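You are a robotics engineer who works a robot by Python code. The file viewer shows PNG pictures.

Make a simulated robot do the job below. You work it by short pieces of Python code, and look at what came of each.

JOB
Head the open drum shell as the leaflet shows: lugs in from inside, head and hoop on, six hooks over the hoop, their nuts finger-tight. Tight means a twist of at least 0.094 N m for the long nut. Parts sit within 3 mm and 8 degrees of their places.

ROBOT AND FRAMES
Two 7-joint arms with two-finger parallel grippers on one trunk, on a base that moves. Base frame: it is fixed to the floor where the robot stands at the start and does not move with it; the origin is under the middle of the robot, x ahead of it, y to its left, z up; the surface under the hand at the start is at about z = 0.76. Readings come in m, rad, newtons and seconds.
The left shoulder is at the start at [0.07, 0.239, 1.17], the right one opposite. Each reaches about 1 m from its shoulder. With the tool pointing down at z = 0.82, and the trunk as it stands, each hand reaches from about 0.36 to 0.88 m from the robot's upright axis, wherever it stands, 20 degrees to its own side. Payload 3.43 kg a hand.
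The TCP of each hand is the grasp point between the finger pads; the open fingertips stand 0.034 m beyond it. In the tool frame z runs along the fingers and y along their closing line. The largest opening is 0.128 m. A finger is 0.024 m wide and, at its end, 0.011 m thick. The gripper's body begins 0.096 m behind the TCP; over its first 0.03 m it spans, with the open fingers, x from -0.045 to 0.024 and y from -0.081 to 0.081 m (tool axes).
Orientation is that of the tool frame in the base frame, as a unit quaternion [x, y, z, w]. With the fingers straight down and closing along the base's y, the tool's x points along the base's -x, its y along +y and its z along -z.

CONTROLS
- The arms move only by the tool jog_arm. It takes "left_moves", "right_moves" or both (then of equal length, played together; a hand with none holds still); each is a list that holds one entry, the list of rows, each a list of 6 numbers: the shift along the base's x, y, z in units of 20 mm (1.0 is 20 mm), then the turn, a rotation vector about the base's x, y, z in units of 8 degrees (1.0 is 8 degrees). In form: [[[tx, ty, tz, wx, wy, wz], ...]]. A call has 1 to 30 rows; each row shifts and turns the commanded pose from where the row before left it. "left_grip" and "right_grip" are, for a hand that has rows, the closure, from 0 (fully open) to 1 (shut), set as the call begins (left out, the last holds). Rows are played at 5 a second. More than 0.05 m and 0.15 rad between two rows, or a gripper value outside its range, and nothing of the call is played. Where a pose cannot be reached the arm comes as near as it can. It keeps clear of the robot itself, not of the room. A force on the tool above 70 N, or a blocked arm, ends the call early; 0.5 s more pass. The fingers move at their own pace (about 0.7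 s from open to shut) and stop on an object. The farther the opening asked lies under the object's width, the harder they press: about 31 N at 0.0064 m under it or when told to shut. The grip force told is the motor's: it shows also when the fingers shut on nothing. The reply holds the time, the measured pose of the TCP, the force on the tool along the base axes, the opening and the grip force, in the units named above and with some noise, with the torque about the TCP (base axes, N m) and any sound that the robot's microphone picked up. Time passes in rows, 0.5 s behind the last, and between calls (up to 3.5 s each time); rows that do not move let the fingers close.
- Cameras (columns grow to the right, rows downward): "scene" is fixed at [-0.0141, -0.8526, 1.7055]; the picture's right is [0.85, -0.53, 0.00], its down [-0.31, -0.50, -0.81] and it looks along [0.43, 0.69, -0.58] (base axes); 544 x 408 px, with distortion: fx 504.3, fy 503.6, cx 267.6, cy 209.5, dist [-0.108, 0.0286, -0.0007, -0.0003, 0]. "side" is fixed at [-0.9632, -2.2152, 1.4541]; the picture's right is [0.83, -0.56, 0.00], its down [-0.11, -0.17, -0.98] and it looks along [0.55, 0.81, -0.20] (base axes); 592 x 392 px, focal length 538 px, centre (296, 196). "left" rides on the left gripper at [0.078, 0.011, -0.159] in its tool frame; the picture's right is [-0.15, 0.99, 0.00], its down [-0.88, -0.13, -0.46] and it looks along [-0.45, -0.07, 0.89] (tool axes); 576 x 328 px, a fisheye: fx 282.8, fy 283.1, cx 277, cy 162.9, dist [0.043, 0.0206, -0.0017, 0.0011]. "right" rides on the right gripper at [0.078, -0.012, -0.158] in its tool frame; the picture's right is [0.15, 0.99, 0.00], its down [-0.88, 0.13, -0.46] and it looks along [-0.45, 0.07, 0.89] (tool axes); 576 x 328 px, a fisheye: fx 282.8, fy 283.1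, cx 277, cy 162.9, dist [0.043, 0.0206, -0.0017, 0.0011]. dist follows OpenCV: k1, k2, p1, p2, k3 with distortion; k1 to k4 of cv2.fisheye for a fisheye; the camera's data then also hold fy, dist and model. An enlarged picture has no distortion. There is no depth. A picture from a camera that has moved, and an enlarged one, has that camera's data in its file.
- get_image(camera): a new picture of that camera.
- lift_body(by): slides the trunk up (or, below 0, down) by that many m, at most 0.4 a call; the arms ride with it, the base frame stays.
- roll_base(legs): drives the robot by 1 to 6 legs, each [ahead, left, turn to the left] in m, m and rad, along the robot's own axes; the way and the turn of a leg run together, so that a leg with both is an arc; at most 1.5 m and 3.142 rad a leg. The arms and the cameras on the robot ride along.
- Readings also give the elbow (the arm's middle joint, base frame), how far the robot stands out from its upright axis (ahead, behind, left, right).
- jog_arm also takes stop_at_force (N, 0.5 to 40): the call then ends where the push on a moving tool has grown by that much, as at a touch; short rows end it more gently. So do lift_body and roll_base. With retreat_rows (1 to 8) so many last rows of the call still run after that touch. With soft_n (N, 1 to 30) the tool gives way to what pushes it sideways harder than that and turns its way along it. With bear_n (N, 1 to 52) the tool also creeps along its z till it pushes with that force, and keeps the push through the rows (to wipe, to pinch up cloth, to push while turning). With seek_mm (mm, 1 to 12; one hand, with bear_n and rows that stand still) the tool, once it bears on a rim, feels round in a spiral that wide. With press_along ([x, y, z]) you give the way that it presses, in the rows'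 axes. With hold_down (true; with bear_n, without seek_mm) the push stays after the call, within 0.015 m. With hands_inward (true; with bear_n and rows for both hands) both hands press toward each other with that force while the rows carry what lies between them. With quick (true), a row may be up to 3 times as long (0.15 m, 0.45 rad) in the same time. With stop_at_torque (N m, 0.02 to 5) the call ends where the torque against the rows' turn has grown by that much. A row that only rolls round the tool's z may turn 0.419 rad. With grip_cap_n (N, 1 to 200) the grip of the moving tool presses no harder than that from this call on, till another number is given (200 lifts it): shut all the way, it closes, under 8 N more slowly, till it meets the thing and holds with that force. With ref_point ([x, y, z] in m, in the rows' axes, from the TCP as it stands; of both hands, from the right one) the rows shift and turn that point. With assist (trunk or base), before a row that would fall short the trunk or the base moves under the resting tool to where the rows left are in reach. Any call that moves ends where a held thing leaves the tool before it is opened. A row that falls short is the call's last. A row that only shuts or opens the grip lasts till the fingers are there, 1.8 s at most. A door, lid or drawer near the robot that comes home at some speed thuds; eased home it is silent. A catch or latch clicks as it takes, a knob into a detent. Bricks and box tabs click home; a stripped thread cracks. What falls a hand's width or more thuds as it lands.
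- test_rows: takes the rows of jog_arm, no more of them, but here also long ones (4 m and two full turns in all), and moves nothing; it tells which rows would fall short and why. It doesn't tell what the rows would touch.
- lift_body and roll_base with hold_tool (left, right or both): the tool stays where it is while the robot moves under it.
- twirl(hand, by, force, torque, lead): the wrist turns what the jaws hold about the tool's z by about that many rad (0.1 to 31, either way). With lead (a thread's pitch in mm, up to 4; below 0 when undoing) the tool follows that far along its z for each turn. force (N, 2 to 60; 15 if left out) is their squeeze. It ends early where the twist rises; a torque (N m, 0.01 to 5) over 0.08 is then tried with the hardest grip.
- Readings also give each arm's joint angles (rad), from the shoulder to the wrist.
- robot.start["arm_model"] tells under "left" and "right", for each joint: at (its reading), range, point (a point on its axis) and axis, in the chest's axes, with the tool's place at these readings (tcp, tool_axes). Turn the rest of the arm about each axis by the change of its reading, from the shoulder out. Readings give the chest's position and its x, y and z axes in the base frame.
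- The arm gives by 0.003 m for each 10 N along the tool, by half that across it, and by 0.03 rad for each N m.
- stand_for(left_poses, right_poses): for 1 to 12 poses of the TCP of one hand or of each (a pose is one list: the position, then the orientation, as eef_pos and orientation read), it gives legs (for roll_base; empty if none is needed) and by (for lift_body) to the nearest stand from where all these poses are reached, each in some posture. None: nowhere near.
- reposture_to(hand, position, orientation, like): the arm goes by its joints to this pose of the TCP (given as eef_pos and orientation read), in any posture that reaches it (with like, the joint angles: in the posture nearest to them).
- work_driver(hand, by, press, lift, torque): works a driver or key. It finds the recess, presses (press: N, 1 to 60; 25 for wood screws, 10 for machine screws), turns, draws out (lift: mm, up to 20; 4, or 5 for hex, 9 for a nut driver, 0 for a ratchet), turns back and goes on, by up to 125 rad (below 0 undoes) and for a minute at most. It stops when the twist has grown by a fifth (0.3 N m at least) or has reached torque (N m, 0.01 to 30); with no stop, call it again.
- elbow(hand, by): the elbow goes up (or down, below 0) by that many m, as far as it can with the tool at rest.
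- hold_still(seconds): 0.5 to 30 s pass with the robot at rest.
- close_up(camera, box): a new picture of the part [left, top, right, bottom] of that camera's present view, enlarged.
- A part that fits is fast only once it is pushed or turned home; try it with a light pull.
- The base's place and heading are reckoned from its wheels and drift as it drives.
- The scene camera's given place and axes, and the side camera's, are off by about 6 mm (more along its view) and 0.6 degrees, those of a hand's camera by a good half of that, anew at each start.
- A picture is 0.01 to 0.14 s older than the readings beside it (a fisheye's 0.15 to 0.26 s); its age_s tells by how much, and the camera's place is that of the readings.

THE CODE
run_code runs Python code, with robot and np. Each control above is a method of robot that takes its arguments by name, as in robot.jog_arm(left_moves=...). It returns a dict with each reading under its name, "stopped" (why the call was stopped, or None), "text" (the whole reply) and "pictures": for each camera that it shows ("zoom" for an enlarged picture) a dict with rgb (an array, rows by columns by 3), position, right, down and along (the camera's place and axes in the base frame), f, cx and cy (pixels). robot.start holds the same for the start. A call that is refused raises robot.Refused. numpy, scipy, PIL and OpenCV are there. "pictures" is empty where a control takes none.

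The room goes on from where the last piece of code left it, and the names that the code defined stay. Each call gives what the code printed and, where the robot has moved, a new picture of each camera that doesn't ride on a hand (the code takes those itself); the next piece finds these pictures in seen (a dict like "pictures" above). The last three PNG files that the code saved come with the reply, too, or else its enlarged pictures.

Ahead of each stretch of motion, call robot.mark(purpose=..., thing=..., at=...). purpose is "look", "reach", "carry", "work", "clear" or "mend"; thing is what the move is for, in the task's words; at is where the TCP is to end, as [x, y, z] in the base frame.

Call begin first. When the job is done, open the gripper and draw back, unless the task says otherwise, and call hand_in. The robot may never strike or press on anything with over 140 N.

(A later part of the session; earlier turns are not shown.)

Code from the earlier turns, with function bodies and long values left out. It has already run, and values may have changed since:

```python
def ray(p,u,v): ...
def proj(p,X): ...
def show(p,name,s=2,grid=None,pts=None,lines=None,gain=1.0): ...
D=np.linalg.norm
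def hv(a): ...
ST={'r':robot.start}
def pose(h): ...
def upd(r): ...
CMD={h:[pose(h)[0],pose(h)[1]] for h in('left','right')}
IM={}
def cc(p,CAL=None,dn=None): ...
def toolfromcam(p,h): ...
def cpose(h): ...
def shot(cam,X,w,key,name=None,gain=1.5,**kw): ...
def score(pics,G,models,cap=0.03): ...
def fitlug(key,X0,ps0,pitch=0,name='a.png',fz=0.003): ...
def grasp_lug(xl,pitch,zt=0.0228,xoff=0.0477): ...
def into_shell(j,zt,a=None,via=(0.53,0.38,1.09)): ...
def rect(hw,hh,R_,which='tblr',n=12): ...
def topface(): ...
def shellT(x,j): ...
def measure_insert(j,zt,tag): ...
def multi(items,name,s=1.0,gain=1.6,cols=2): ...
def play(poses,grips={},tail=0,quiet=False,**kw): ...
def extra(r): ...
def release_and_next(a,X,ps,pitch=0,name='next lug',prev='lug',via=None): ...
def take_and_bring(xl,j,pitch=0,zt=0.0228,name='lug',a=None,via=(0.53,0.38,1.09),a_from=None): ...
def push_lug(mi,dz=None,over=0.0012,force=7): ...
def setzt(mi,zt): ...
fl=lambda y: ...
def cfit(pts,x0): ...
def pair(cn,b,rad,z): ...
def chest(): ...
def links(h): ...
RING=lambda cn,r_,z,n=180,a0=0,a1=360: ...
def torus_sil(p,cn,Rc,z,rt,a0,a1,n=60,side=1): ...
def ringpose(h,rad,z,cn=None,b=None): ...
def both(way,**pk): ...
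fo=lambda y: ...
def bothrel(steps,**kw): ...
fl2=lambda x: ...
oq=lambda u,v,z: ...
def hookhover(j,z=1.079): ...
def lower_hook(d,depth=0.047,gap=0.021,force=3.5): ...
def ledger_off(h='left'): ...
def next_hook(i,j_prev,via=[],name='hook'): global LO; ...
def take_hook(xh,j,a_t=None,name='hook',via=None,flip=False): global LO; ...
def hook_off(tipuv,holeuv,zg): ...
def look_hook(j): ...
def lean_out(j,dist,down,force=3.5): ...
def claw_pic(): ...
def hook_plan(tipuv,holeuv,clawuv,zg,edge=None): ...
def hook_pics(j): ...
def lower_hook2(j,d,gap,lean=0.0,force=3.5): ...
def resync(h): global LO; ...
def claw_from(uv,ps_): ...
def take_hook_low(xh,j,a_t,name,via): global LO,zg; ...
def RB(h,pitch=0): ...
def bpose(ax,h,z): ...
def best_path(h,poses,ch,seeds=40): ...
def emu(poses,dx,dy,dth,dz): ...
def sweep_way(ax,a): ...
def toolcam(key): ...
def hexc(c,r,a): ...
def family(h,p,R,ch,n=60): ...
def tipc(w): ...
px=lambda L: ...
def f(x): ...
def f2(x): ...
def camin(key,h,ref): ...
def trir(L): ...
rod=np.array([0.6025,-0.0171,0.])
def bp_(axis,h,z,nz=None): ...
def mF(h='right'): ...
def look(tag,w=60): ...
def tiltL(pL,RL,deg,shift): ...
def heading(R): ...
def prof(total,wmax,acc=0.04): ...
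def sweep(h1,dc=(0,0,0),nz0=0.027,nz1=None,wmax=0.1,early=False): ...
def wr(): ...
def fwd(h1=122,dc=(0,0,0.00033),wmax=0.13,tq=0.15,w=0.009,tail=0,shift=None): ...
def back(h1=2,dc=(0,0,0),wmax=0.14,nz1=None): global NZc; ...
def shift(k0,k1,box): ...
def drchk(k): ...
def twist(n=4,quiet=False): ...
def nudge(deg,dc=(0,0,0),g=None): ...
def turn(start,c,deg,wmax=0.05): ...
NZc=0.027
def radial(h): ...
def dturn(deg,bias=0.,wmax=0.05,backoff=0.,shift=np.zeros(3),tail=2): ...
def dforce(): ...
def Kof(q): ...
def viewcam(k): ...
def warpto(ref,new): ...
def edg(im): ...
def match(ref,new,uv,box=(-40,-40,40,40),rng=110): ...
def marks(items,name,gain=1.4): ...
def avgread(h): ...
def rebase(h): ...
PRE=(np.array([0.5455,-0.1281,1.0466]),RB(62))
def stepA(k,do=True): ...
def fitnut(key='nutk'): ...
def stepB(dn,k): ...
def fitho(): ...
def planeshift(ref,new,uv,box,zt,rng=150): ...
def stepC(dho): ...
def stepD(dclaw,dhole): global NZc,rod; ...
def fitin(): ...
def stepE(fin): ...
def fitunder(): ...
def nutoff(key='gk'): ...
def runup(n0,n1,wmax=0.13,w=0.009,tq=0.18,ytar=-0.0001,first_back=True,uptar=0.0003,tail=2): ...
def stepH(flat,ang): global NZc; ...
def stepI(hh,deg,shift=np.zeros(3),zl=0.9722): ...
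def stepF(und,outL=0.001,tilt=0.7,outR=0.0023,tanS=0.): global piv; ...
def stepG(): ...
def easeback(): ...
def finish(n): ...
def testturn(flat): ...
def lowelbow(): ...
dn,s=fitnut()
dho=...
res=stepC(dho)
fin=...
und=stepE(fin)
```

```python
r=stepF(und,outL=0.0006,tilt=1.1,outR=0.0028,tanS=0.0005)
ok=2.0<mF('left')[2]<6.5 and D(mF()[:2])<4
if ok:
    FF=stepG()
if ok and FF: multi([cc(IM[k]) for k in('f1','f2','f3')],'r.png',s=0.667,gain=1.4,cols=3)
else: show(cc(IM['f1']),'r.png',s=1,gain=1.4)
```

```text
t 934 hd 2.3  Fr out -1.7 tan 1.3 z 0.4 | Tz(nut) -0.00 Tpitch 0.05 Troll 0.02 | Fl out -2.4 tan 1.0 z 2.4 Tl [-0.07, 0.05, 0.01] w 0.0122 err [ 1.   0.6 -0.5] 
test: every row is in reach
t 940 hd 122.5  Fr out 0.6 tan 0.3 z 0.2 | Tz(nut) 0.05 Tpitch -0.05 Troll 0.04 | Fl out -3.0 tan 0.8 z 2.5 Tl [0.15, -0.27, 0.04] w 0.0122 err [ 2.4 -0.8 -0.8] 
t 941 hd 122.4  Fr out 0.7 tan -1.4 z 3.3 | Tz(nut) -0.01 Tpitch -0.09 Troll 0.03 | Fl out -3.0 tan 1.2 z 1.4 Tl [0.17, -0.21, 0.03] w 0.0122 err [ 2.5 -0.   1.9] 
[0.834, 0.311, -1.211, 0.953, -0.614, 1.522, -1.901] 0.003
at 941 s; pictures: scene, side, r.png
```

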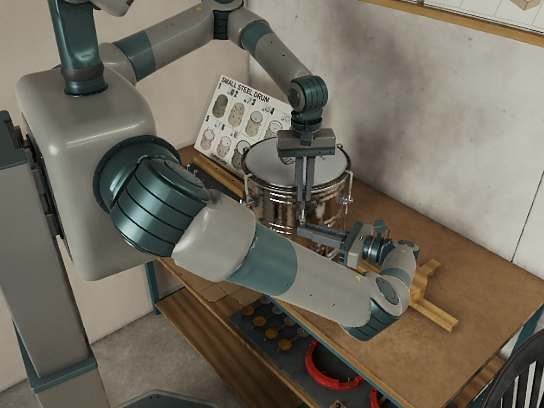

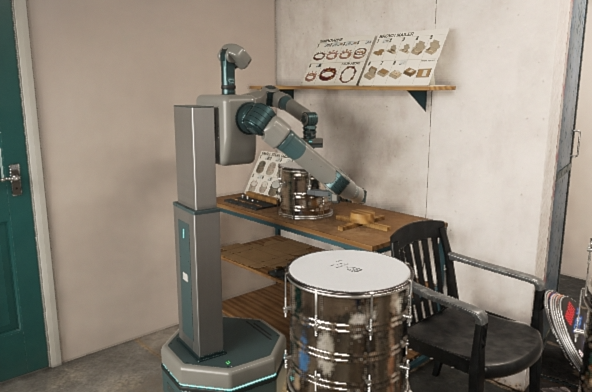

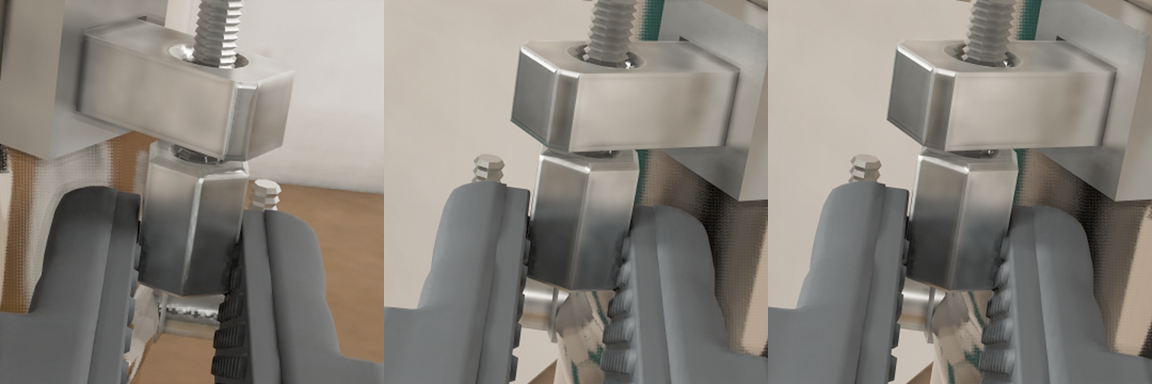

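```python
easeback()
okk=runup(2,9,wmax=0.14,first_back=False);print(okk,ST['r']['right_joint angles'])
shot('right',np.r_[rod[:2],0.927],60,'g1');multi([cc(IM[k]) for k in('gk','g1')],'r.png',s=1,gain=1.4)
```

```text
t 946 hd 2.4  Fr out 0.1 tan 0.3 z 0.6 | Tz(nut) 0.01 Tpitch -0.01 Troll -0.01 | Fl out -3.1 tan 1.3 z 3.0 Tl [0.06, -0.08, -0.02] w 0.0202 err [ 1.  -0.4 -0.2] 
[-0.199, -0.031, -0.785, 1.862, -1.548, -0.719, -1.826] [0.088, -0.2621, 0.8878]
#2 y 1.0 up 1.2 s 0.80 J1 -0.20 t 952 hd 122.2  Fr out 1.2 tan -0.9 z -0.6 | Tz(nut) -0.00 Tpitch 0.05 Troll 0.03 | Fl out -1.9 tan 1.1 z 3.4 Tl [0.15, -0.24, 0.01] w 0.0126 err [ 2.8 -2.7  1.1] 
#3 y 0.6 up 0.4 s 0.82 J1 -0.22 t 963 hd 122.3  Fr out -0.3 tan -1.0 z 3.5 | Tz(nut) -0.02 Tpitch -0.15 Troll 0.09 | Fl out -1.6 tan 1.0 z 1.2 Tl [0.12, -0.2, -0.02] w 0.0122 err [ 2.2 -0.1 -0.3] 
#4 y 0.8 up 1.0 s 0.79 J1 -0.27 t 973 hd 122.3  Fr out -3.2 tan -2.3 z 0.8 | Tz(nut) -0.03 Tpitch -0.05 Troll 0.08 | Fl out -0.6 tan 1.2 z 1.0 Tl [0.06, -0.25, 0.0] w 0.0124 err [ 2.1 -0.4 -0.3] 
#5 y 1.1 up 0.3 s 0.78 J1 -0.18 t 983 hd 122.4  Fr out -1.1 tan -0.9 z 1.7 | Tz(nut) -0.01 Tpitch -0.11 Troll 0.07 | Fl out -0.5 tan 1.1 z 0.7 Tl [0.11, -0.21, 0.01] w 0.0125 err [ 2.8  0.3 -1.7] 
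#6 y 0.0 up 1.2 s 0.72 J1 -0.20 t 993 hd 122.2  Fr out -2.7 tan -0.7 z 1.2 | Tz(nut) -0.07 Tpitch -0.01 Troll 0.11 | Fl out 0.2 tan 1.2 z 0.6 Tl [0.1, -0.17, 0.02] w 0.0125 err [ 2.5  0.5 -3.5] 
#7 y 0.3 up 0.8 s 0.74 J1 -0.23 t 1003 hd 122.3  Fr out -0.4 tan -0.9 z 0.4 | Tz(nut) 0.02 Tpitch -0.10 Troll 0.06 | Fl out -0.7 tan 1.1 z 0.4 Tl [0.12, -0.2, 0.05] w 0.0124 err [ 2.3  0.4 -2.3] 
#8 y 0.8 up 0.7 s 0.70 J1 -0.26 t 1013 hd 122.2  Fr out -0.9 tan -0.8 z 1.3 | Tz(nut) -0.05 Tpitch 0.00 Troll 0.07 | Fl out 0.0 tan 0.9 z 0.5 Tl [0.09, -0.18, -0.03] w 0.0126 err [ 3.7 -0.3 -3.2] 
#9 y -0.2 up 0.9 s 0.70 J1 -0.19 t 1023 hd 122.4  Fr out -0.5 tan -0.8 z 0.9 | Tz(nut) -0.04 Tpitch -0.08 Troll 0.03 | Fl out -0.2 tan 1.2 z 0.5 Tl [0.04, -0.21, 0.01] w 0.0126 err [ 2.7 -0.3 -2.5] 
True [0.799, 0.305, -1.117, 0.965, -0.695, 1.546, -1.85]
at 1023 s; pictures: scene, side, r.png
```

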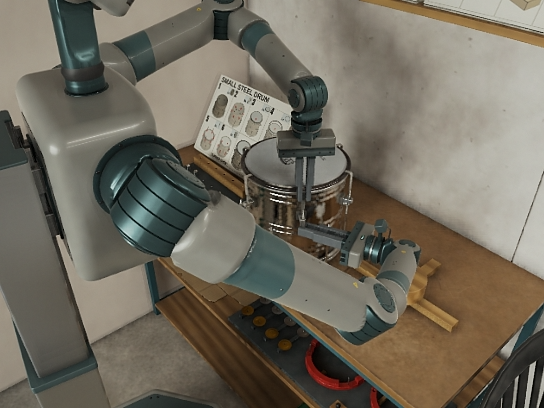

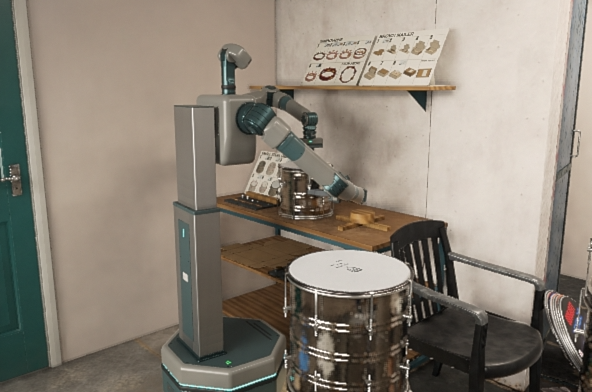

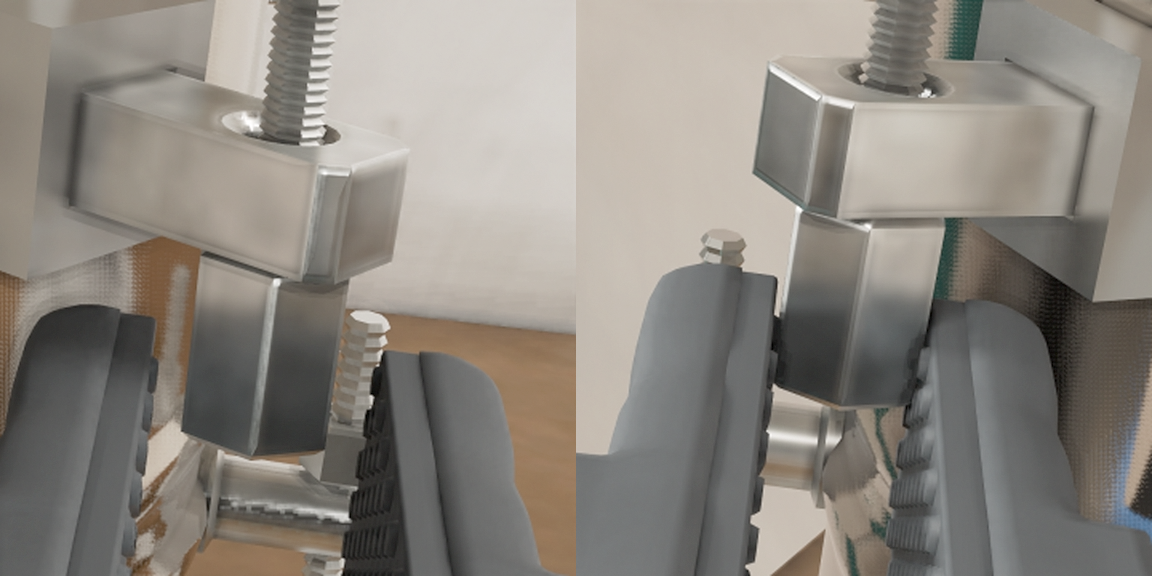

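```python
okk=runup(10,14,wmax=0.14)
if okk: finish(4)
else: shot('right',np.r_[rod[:2],0.927],60,'g2','r.png')
```

```text
#10 y 0.5 up 0.9 s 0.67 J1 -0.21 t 1032 hd 122.5  Fr out 0.4 tan -0.6 z 0.9 | Tz(nut) -0.05 Tpitch -0.06 Troll 0.08 | Fl out -0.3 tan 0.3 z -0.0 Tl [0.07, -0.19, -0.02] w 0.0123 err [ 3.2 -0.1 -2.5] 
#11 y 0.7 up 0.8 s 0.68 J1 -0.23 t 1043 hd 122.4  Fr out -4.2 tan -3.0 z -0.0 | Tz(nut) -0.05 Tpitch 0.09 Troll 0.07 | Fl out 1.7 tan 1.6 z 0.2 Tl [0.01, -0.23, -0.01] w 0.0123 err [ 3.9  0.7 -3.5]
at 1043 s; pictures: scene, side, r.png
```

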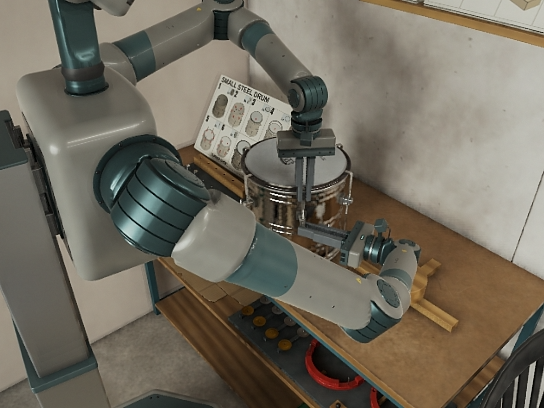

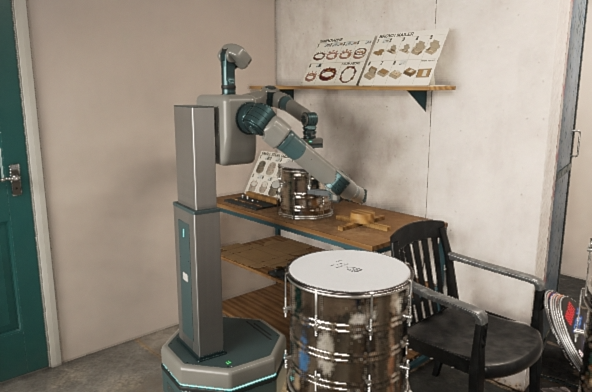

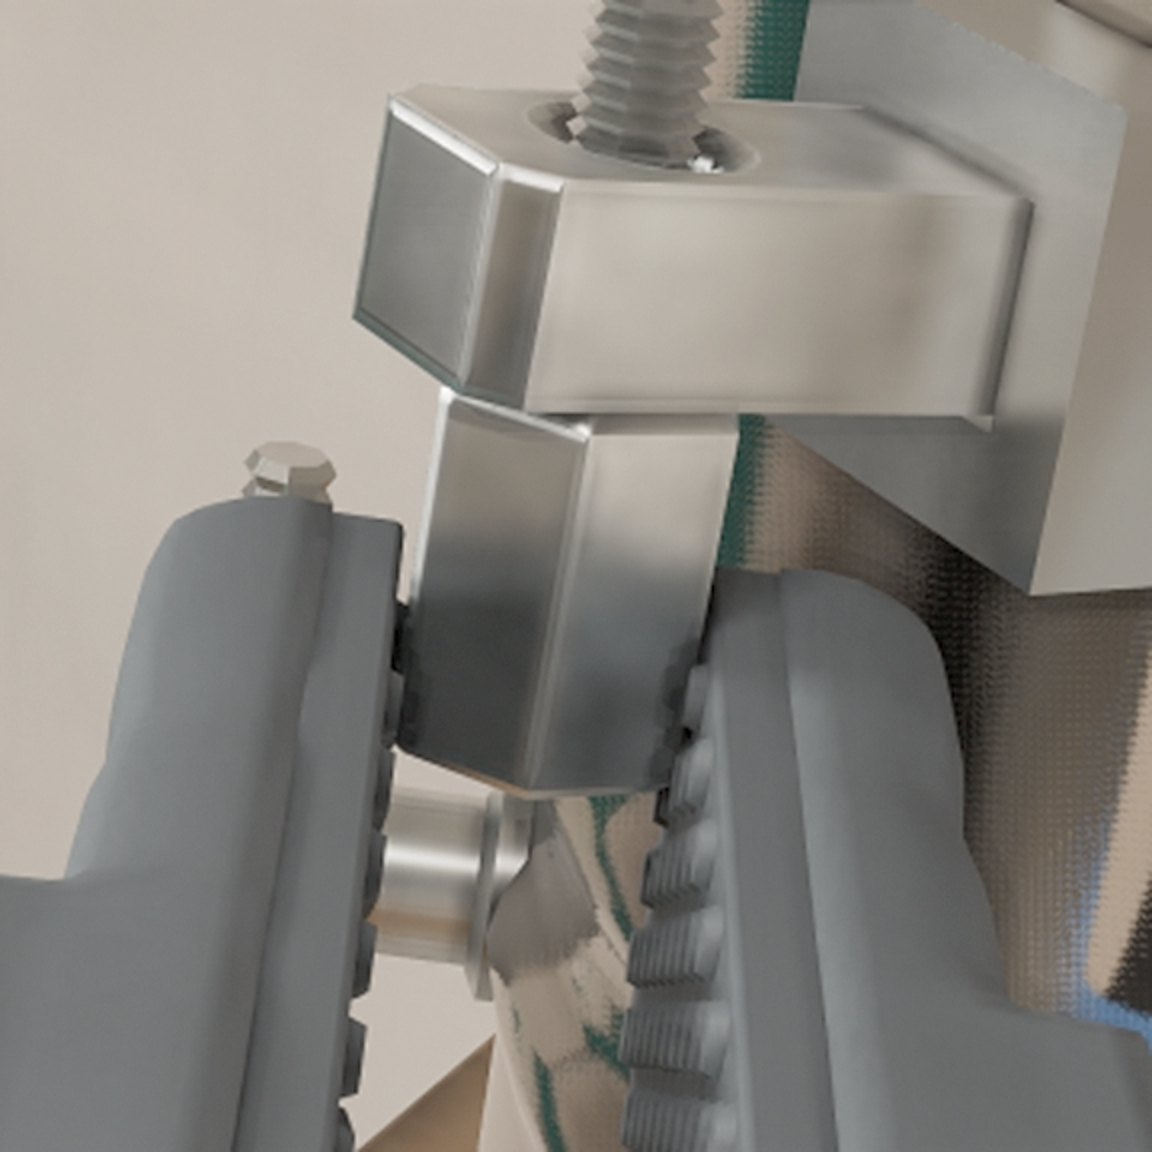

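```python
import inspect
okk=runup(12,14,wmax=0.14)
print(okk)
```

```text
#12 y -0.2 up -0.0 s 0.67 J1 -0.25 t 1054 hd 122.3  Fr out -1.3 tan -1.4 z 0.9 | Tz(nut) -0.03 Tpitch -0.12 Troll 0.06 | Fl out 0.5 tan 1.4 z -0.0 Tl [0.08, -0.16, 0.03] w 0.0125 err [ 2.9  0.  -3.6] 
#13 y 0.2 up 1.3 s 0.74 J1 -0.28 t 1064 hd 122.0  Fr out -0.4 tan -0.6 z -0.8 | Tz(nut) -0.07 Tpitch 0.14 Troll -0.01 | Fl out 0.6 tan 0.1 z 0.1 Tl [0.07, -0.15, 0.01] w 0.0126 err [ 4.6 -1.1 -4.5] 
#14 y 0.5 up 0.3 s 0.67 J1 -0.20 t 1074 hd 122.2  Fr out -1.9 tan -0.4 z 2.0 | Tz(nut) -0.09 Tpitch -0.04 Troll 0.07 | Fl out 2.0 tan 0.5 z 0.7 Tl [0.03, -0.12, -0.01] w 0.0126 err [ 3.8  0.1 -4.5] 
True
at 1074 s; pictures: scene, side, 1360_zoom.png, 1365_zoom.png, 1370_zoom.png
```

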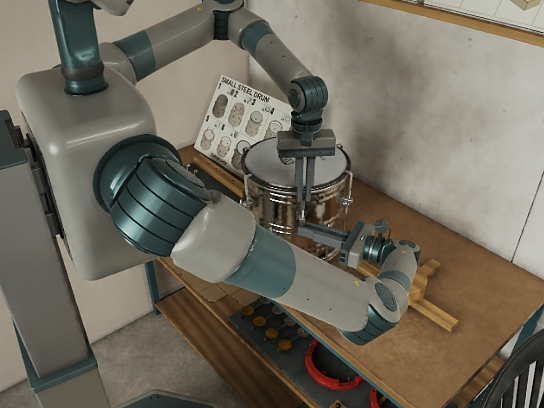

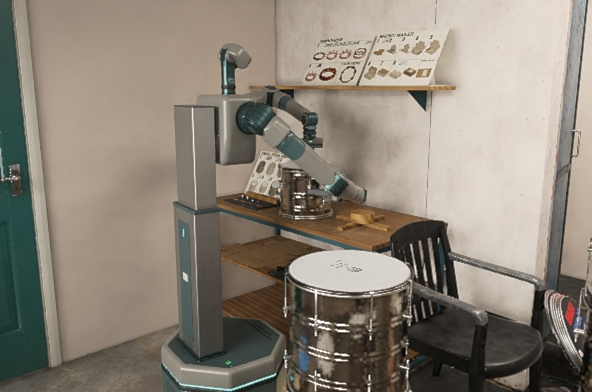

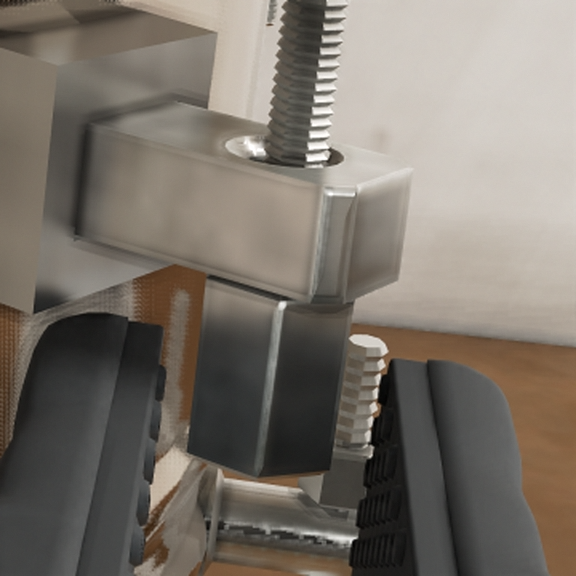

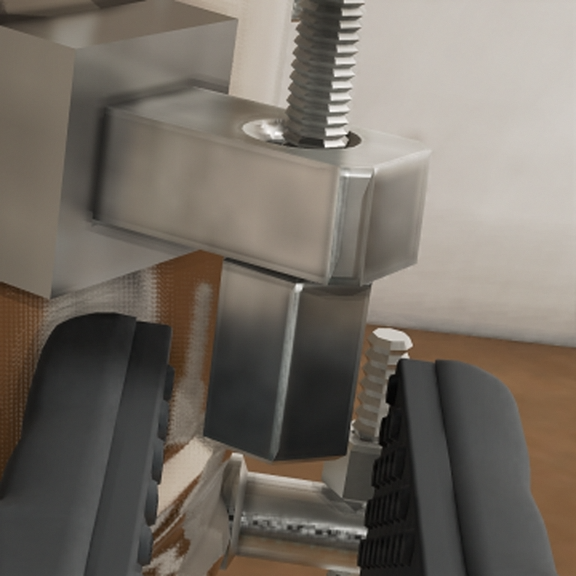

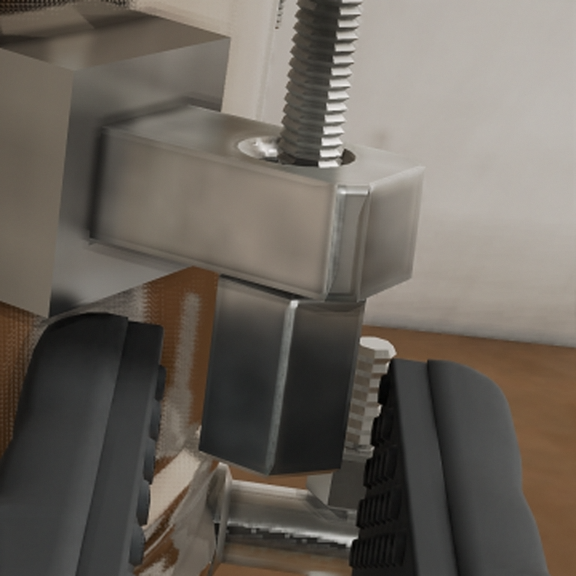

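```python
finish(4)
```

```text
#15 y -0.4 up 0.9 s 0.68 J1 -0.23 t 1084 hd 122.2  Fr out -2.0 tan -2.1 z 0.4 | Tz(nut) -0.13 Tpitch -0.03 Troll 0.06 | Fl out 0.4 tan 0.2 z -0.3 Tl [-0.04, -0.14, 0.04] w 0.0121 err [ 4.9 -0.6 -4.6] 
#16 y -0.4 up 0.7 s 0.65 J1 -0.26 t 1096 hd 107.1  Fr out 1.5 tan 1.2 z -0.2 | Tz(nut) -0.04 Tpitch 0.05 Troll -0.03 | Fl out -0.8 tan -1.0 z 0.0 Tl [0.12, 0.03, -0.06] w 0.0 err [0. 0. 0.] stopped in row 27 (right hand): the held thing left the tool; the commanded pose is now the measured one
at 1096 s; pictures: scene, side, r.png
```

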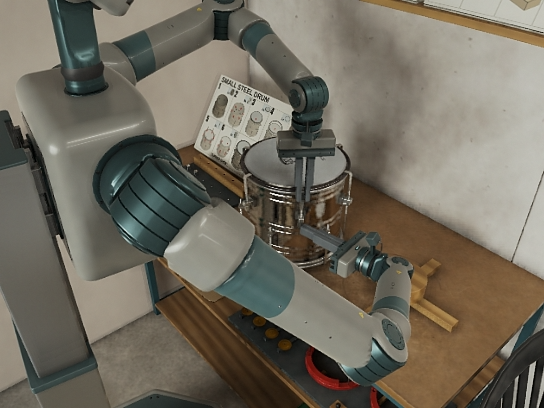

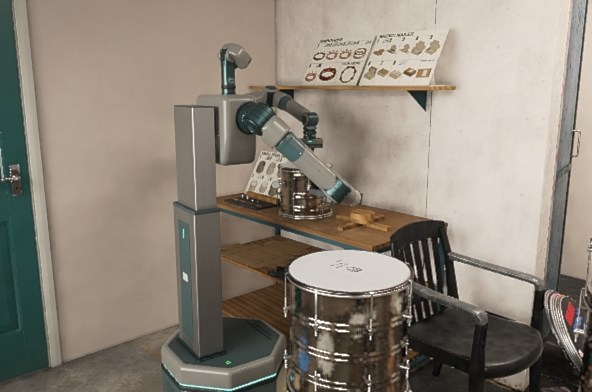

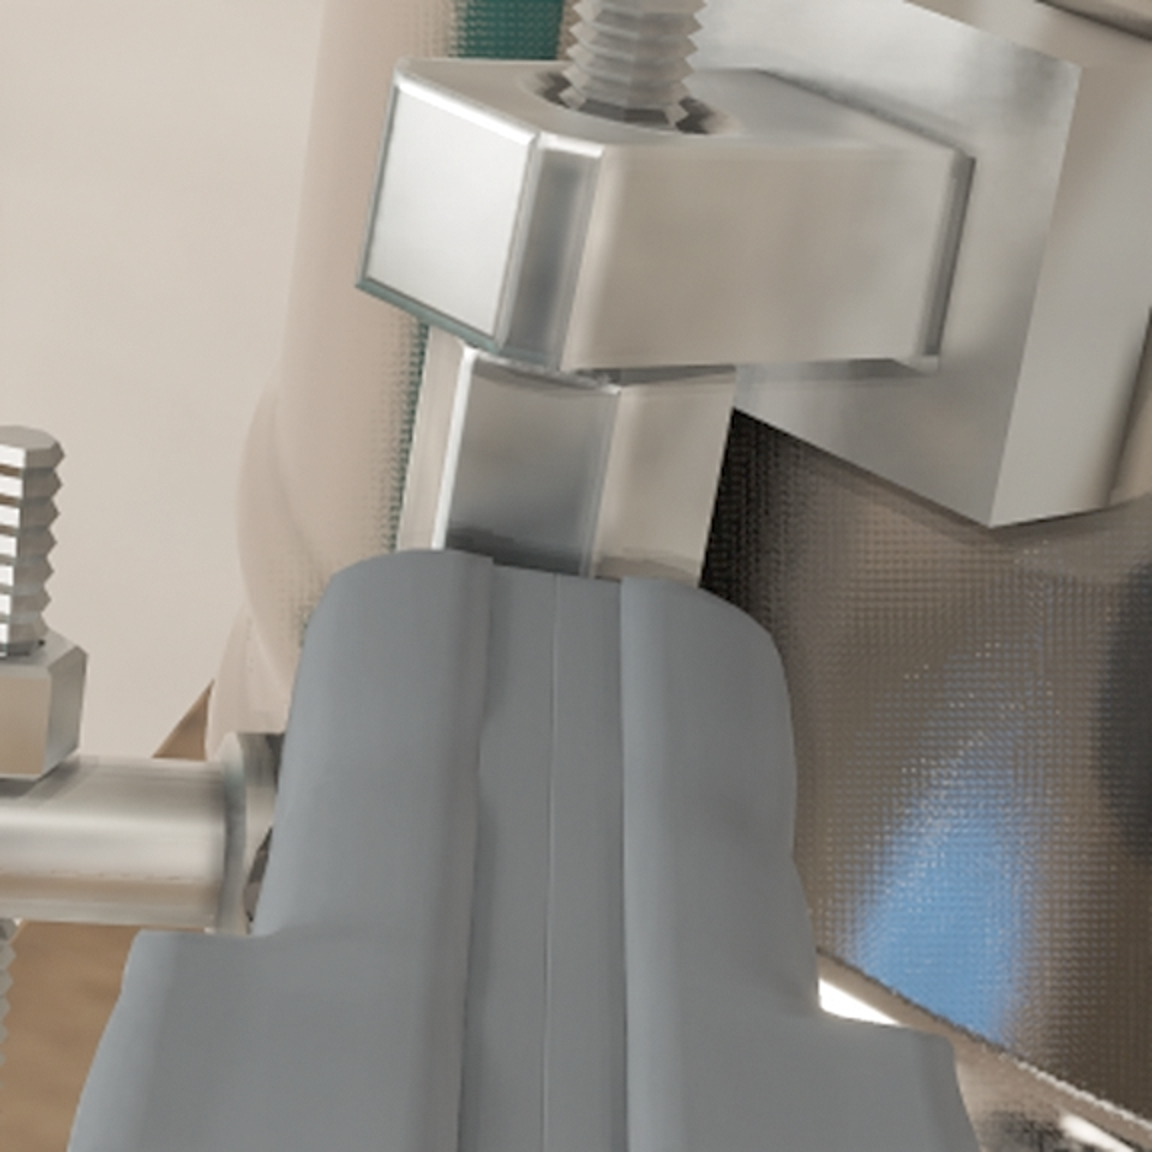

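```python
print(ST['r']['text'])
p,R=pose('right');print(p,heading(R),R.round(3),NZc,rod)
print('rod in tool',R.T@(np.r_[rod[:2],p[2]]-p))
print('CMD',CMD['right'][0],CMD['left'][0],pose('left')[0])
shot('right',np.r_[rod[:2],0.95],130,'g3','r.png')
shot('left',np.r_[rod[:2],0.99],130,'g3l','l.png')
```

```text
clock: 1096.4
left_eef_pos: [0.5981, -0.0241, 1.0423]
left_orientation: [-0.521, 0.854, 0.003, -0.004]
left_ft_force: [-0.5, 1.2, 0.0]
left_ft_torque: [0.12, 0.03, -0.06]
left_gripper_width: 0.0095
left_gripper_force: 31.2
left_joint angles: [1.784, 0.344, -1.923, 1.953, 1.665, -1.239, 2.651]
left_elbow: [0.5579, 0.2999, 1.39]
right_eef_pos: [0.6093, -0.0538, 0.9158]
right_orientation: [-0.418, -0.567, -0.422, 0.571]
right_ft_force: [0.4, -1.9, -0.2]
right_ft_torque: [-0.04, -0.04, -0.03]
right_gripper_width: 0.0
right_gripper_force: 22.6
right_joint angles: [0.71, 0.48, -1.15, 1.265, -0.586, 1.171, -1.855]
right_elbow: [0.4168, -0.4725, 1.0246]
right joints allow a turn about the tool's z of: [5.585, -1.396]
trunk travel left (down, up): [-0.792, 0.148]
robot x, y, heading: [0.0814, -0.0567, 0.0]
stands out: [0.657, 0.299, 0.427, 0.498]
chest position: [0.0859, -0.0609, 1.3119]
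chest axes: [[1.0, 0.0012, -0.0041], [-0.0012, 1.0, 0.0008], [0.0041, -0.0008, 1.0]]
stops so far: 1
stopped in row 27 (right hand): the held thing left the tool; the commanded pose is now the measured one
[ 0.6093 -0.0538  0.9158] 107.13544982293493 [[ 0.001  0.956 -0.295]
 [-0.008  0.295  0.956]
 [ 1.     0.001  0.008]] 0.0285 [ 0.6005 -0.0184  0.    ]
rod in tool [-0.0003  0.002   0.0364]
CMD [ 0.6093 -0.0538  0.9158] [ 0.5981 -0.0242  1.0432] [ 0.5981 -0.0241  1.0423]
at 1096 s; pictures: r.png, l.png
```

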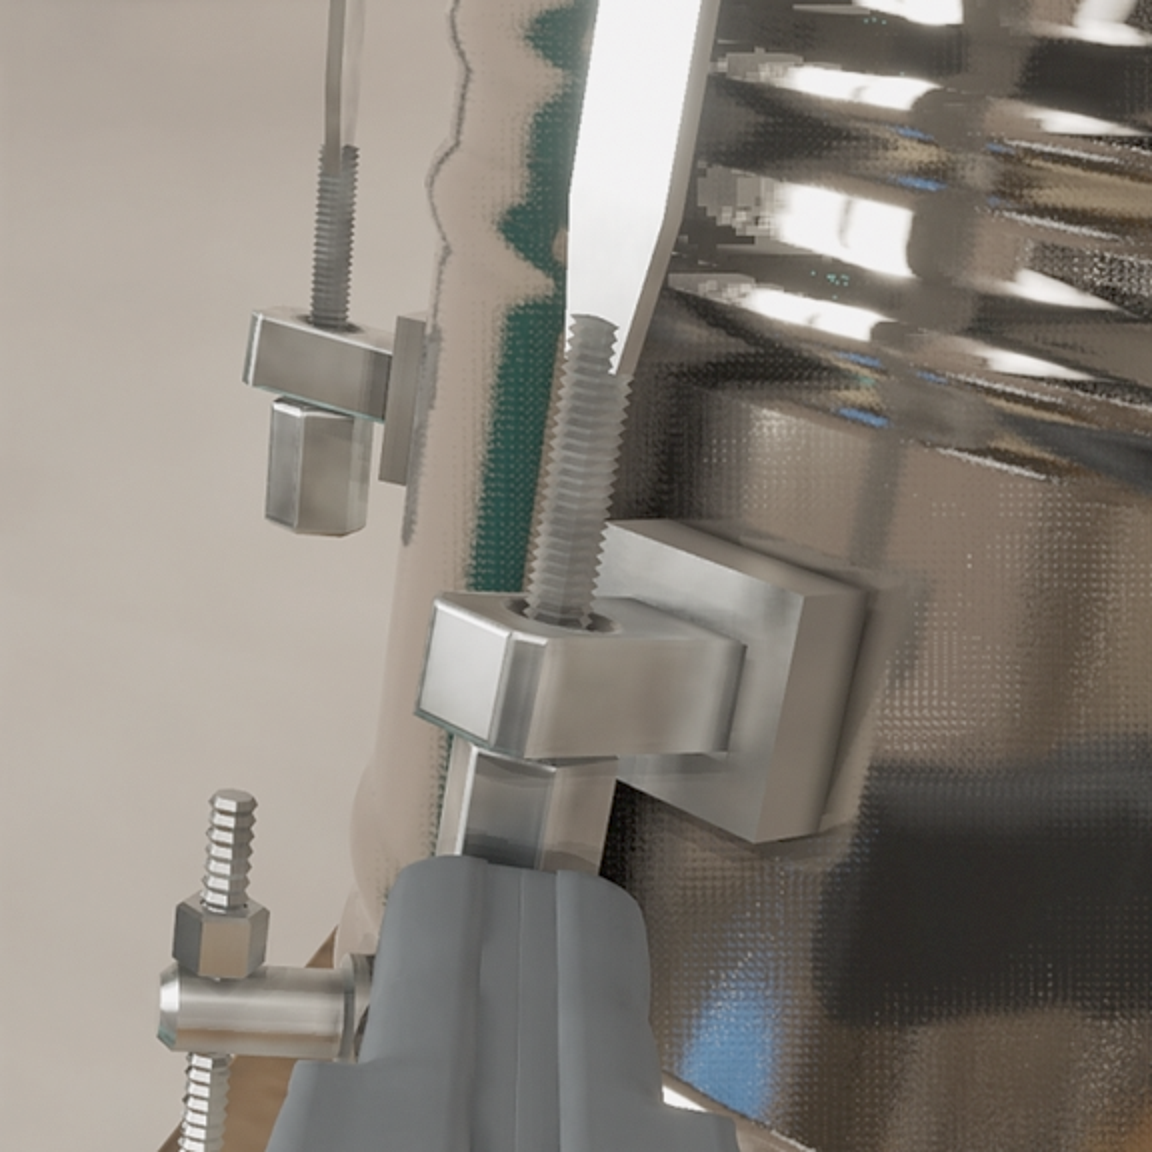

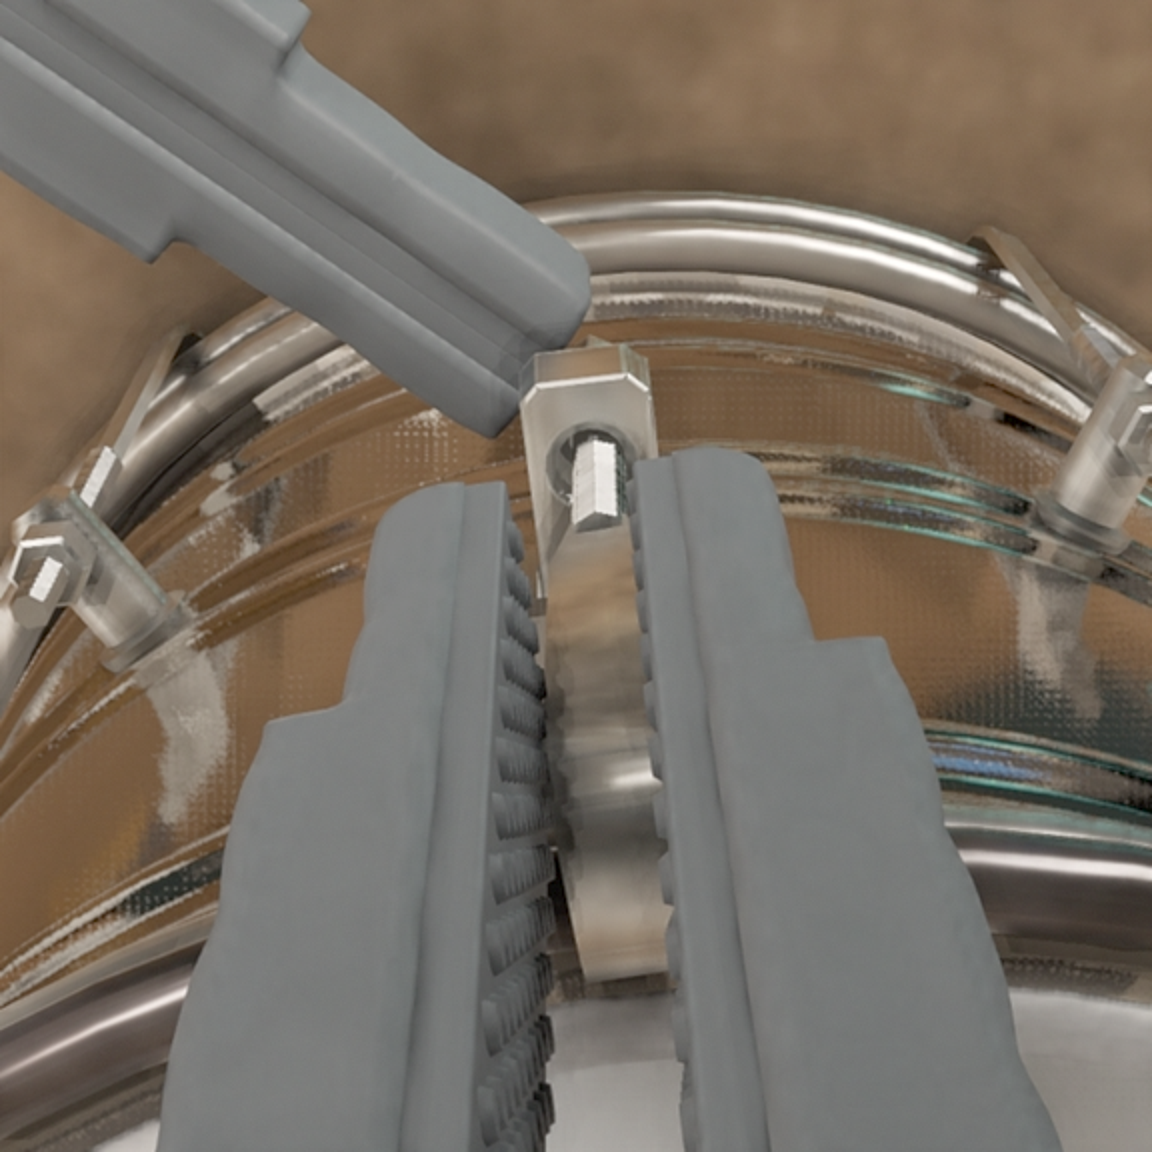

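```python
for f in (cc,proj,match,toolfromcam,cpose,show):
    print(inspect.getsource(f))
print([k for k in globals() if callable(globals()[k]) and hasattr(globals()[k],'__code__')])
for k in('gk','g2','t1r','s4r'):
    print(k,IM[k]['tcp'].round(4),round(heading(IM[k]['R']),1),IM[k]['f'],IM[k]['rgb'].shape)
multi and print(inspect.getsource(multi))
show(cc(IM['gk']),'a.png',gain=1.4);show(cc(IM['t1r']),'b.png',gain=1.4)
```

```text
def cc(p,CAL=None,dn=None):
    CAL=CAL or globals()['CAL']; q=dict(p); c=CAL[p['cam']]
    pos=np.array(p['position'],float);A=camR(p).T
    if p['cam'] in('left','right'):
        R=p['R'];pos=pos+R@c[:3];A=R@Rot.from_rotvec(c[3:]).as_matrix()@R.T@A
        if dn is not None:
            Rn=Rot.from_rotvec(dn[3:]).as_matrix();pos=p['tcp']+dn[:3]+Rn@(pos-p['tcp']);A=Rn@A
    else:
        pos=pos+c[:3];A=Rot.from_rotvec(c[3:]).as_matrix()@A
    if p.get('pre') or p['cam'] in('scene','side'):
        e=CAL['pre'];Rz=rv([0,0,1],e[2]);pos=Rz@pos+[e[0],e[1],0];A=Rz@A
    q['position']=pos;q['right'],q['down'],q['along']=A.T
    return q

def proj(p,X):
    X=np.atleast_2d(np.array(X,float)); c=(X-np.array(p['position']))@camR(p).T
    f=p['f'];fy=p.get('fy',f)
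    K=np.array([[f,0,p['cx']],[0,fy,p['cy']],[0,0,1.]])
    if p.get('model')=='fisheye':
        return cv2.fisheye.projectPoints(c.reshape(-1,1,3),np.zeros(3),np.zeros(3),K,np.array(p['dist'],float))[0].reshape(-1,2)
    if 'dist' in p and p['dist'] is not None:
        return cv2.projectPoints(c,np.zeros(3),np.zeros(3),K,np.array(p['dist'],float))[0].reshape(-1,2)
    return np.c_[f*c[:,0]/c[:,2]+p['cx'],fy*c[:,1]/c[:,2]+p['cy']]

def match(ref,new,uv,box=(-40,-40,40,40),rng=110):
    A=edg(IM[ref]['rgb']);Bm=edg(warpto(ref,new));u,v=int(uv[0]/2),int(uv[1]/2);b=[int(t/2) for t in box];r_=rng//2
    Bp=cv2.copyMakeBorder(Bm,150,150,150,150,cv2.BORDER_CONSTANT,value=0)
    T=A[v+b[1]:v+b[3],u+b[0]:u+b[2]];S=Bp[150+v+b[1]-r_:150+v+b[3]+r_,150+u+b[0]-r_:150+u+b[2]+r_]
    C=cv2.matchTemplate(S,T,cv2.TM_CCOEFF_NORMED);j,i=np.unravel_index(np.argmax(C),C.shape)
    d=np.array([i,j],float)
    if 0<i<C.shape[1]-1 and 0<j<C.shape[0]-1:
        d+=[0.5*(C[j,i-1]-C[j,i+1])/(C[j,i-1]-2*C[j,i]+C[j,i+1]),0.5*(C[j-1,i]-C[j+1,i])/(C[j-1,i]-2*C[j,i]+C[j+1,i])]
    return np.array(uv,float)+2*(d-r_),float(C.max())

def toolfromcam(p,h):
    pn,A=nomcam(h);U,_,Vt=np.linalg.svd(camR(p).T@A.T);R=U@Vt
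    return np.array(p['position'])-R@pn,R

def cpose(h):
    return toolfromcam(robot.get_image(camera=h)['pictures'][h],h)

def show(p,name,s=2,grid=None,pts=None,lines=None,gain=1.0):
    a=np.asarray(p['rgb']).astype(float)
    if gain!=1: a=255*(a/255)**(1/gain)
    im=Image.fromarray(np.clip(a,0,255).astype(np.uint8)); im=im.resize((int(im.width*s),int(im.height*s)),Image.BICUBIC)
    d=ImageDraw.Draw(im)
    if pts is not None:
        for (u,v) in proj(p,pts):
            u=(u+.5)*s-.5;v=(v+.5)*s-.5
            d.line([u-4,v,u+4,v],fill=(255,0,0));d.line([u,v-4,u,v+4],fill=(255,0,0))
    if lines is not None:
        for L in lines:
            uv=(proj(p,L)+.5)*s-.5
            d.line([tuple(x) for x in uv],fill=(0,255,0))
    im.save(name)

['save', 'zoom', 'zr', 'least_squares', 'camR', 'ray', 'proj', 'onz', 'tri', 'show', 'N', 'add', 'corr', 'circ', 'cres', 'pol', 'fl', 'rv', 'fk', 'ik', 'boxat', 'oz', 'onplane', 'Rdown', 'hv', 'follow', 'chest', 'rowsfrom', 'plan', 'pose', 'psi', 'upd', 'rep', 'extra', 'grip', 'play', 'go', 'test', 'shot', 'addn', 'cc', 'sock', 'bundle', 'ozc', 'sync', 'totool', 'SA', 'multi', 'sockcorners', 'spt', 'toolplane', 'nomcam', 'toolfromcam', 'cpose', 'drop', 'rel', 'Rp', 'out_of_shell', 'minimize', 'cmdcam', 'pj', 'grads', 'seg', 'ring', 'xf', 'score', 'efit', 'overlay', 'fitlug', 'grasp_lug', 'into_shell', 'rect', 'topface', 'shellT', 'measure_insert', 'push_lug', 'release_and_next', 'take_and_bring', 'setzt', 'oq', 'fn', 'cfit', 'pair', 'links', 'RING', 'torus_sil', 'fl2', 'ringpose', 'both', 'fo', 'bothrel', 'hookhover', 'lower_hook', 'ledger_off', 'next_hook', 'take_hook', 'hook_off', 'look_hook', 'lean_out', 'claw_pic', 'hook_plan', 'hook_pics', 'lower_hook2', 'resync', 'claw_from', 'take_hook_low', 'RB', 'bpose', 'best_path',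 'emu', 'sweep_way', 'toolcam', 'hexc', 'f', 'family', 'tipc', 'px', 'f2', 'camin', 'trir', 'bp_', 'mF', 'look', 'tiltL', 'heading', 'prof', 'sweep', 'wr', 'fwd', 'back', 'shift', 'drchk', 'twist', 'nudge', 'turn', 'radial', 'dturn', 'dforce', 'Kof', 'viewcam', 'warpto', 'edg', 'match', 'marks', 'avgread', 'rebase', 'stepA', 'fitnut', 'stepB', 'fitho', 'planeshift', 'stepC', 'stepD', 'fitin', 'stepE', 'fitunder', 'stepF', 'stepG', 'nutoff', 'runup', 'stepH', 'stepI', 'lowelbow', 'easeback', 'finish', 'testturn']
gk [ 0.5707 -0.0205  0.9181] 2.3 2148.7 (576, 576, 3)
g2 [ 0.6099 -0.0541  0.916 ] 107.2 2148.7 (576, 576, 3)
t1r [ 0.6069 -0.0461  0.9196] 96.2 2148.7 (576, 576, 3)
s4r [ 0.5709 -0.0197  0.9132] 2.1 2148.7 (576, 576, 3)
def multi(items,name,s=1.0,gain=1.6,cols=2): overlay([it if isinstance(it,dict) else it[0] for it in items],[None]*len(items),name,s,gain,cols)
at 1096 s; pictures: a.png, b.png
```

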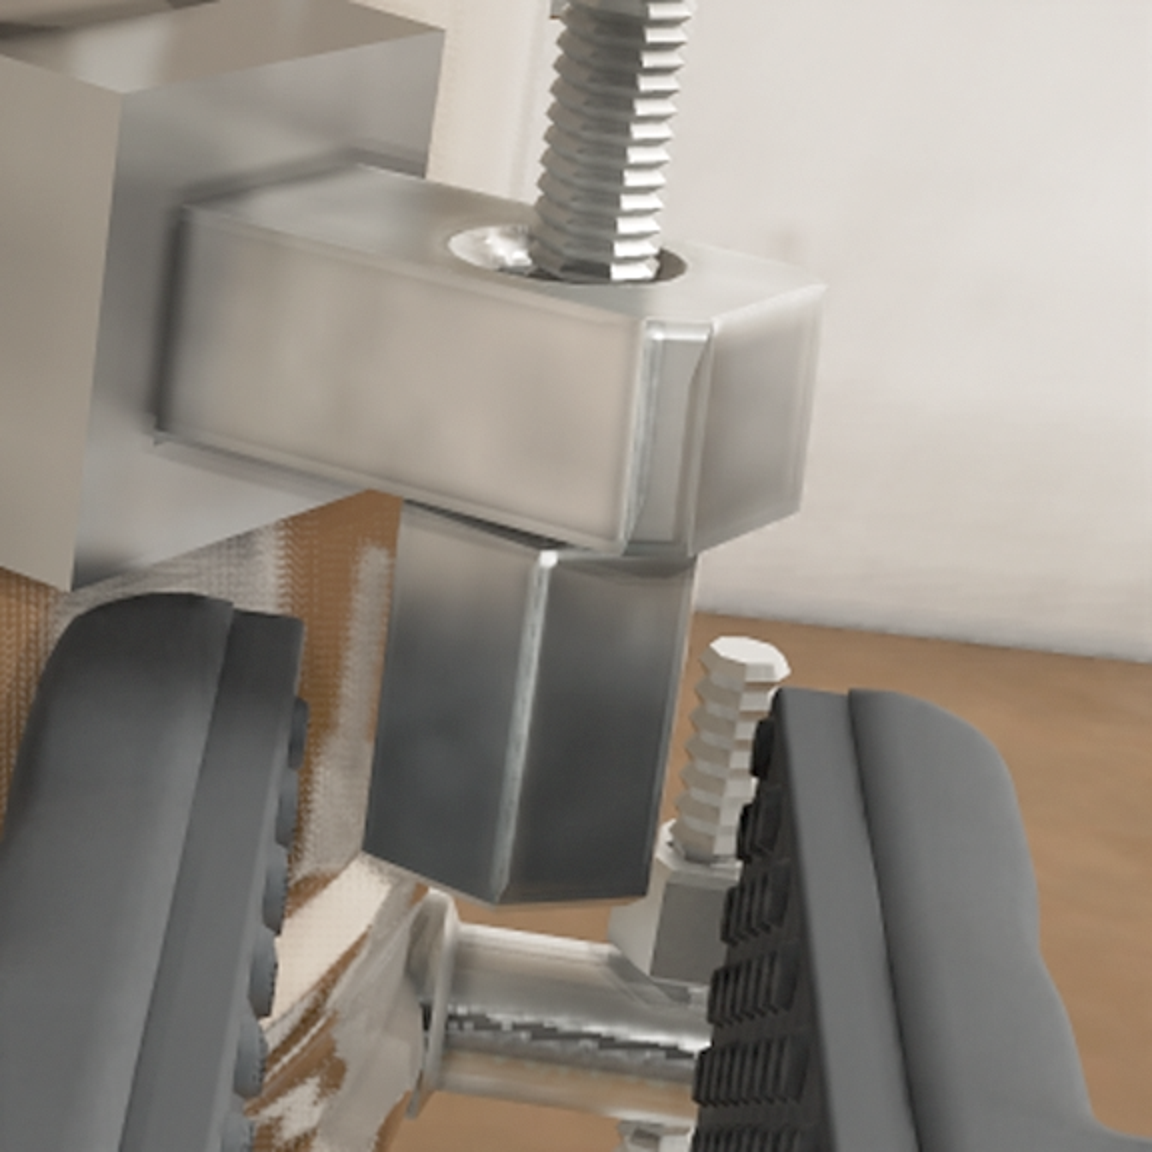

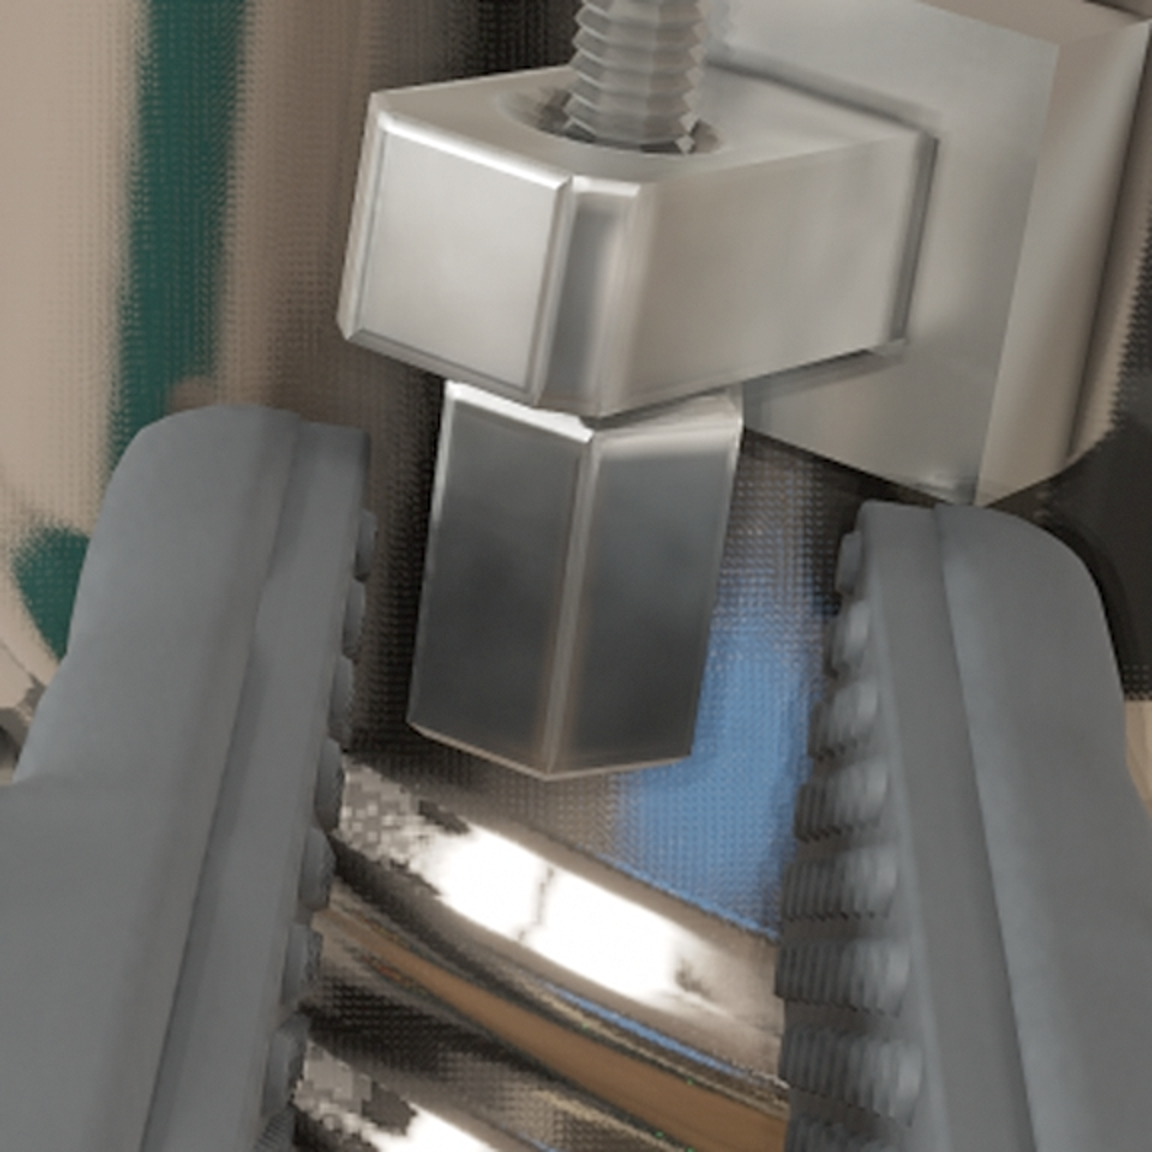

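```python
def azl(key,uv):
    p=cc(IM[key]);r_=ray(p,uv[0]/2-0.25,uv[1]/2-0.25) if ray.__code__.co_argcount==3 else ray(p,np.array(uv)/2-0.25)
    return p,r_
A=[];b=[]
for key,uv in(('gk',(549,527)),('g2',(584,365)),('t1r',(594,400))):
    p,r_=azl(key,uv);print(key,r_)
```

```text
gk (array([ 0.4152, -0.0184,  0.9975]), array([ 0.9509, -0.0009, -0.3096]))
g2 (array([ 0.6486, -0.2054,  0.9941]), array([-0.2458,  0.927 , -0.2831]))
t1r (array([ 0.6163, -0.201 ,  0.9996]), array([-0.072 ,  0.9424, -0.3266]))
at 1096 s; pictures: none, as the robot has not moved
```

```python
(p1,d1),(p2,d2),(p3,d3)=[azl(k,uv)[1] for k,uv in(('gk',(549,527)),('g2',(584,365)),('t1r',(594,400)))]
t=np.linalg.solve(np.c_[d1[:2],-d2[:2]],(p2-p1)[:2]);X1=p1+t[0]*d1;X2=p2+t[1]*d2;print(X1,X2)
for k,X in(('gk',X1),('g2',X2)): print(k,IM[k]['R'].T@(X-IM[k]['tcp']))
# t1r: depth if the same height
X3=p3+d3*(X2[2]-p3[2])/d3[2];print('t1r',X3,IM['t1r']['R'].T@(X3-IM['t1r']['tcp']))
```

```text
[ 0.599  -0.0186  0.9377] [ 0.599  -0.0186  0.9371]
gk [ 0.0196 -0.0006  0.0284]
g2 [0.0208 0.0001 0.0373]
t1r [ 0.6026 -0.0206  0.9371] [ 0.0176 -0.0017  0.0257]
at 1096 s; pictures: none, as the robot has not moved
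```

```python
NZ_keep=NZc;NZc=0.0373
for fl_ in(64,123):
    print(fl_);testturn(fl_)
print(PRE[0],heading(PRE[1]))
```

```text
64
test: right hand would fall short: row 17, 19 (row 17: the arm would meet the robot's body; short by 0.006 m and 0.035 rad; another posture of the arm reaches the last pose; with assist the robot looks for a place from which the rows are in reach)
123
test: every row is in reach
[ 0.5455 -0.1281  1.0466] 62.0
at 1096 s; pictures: scene, side
```

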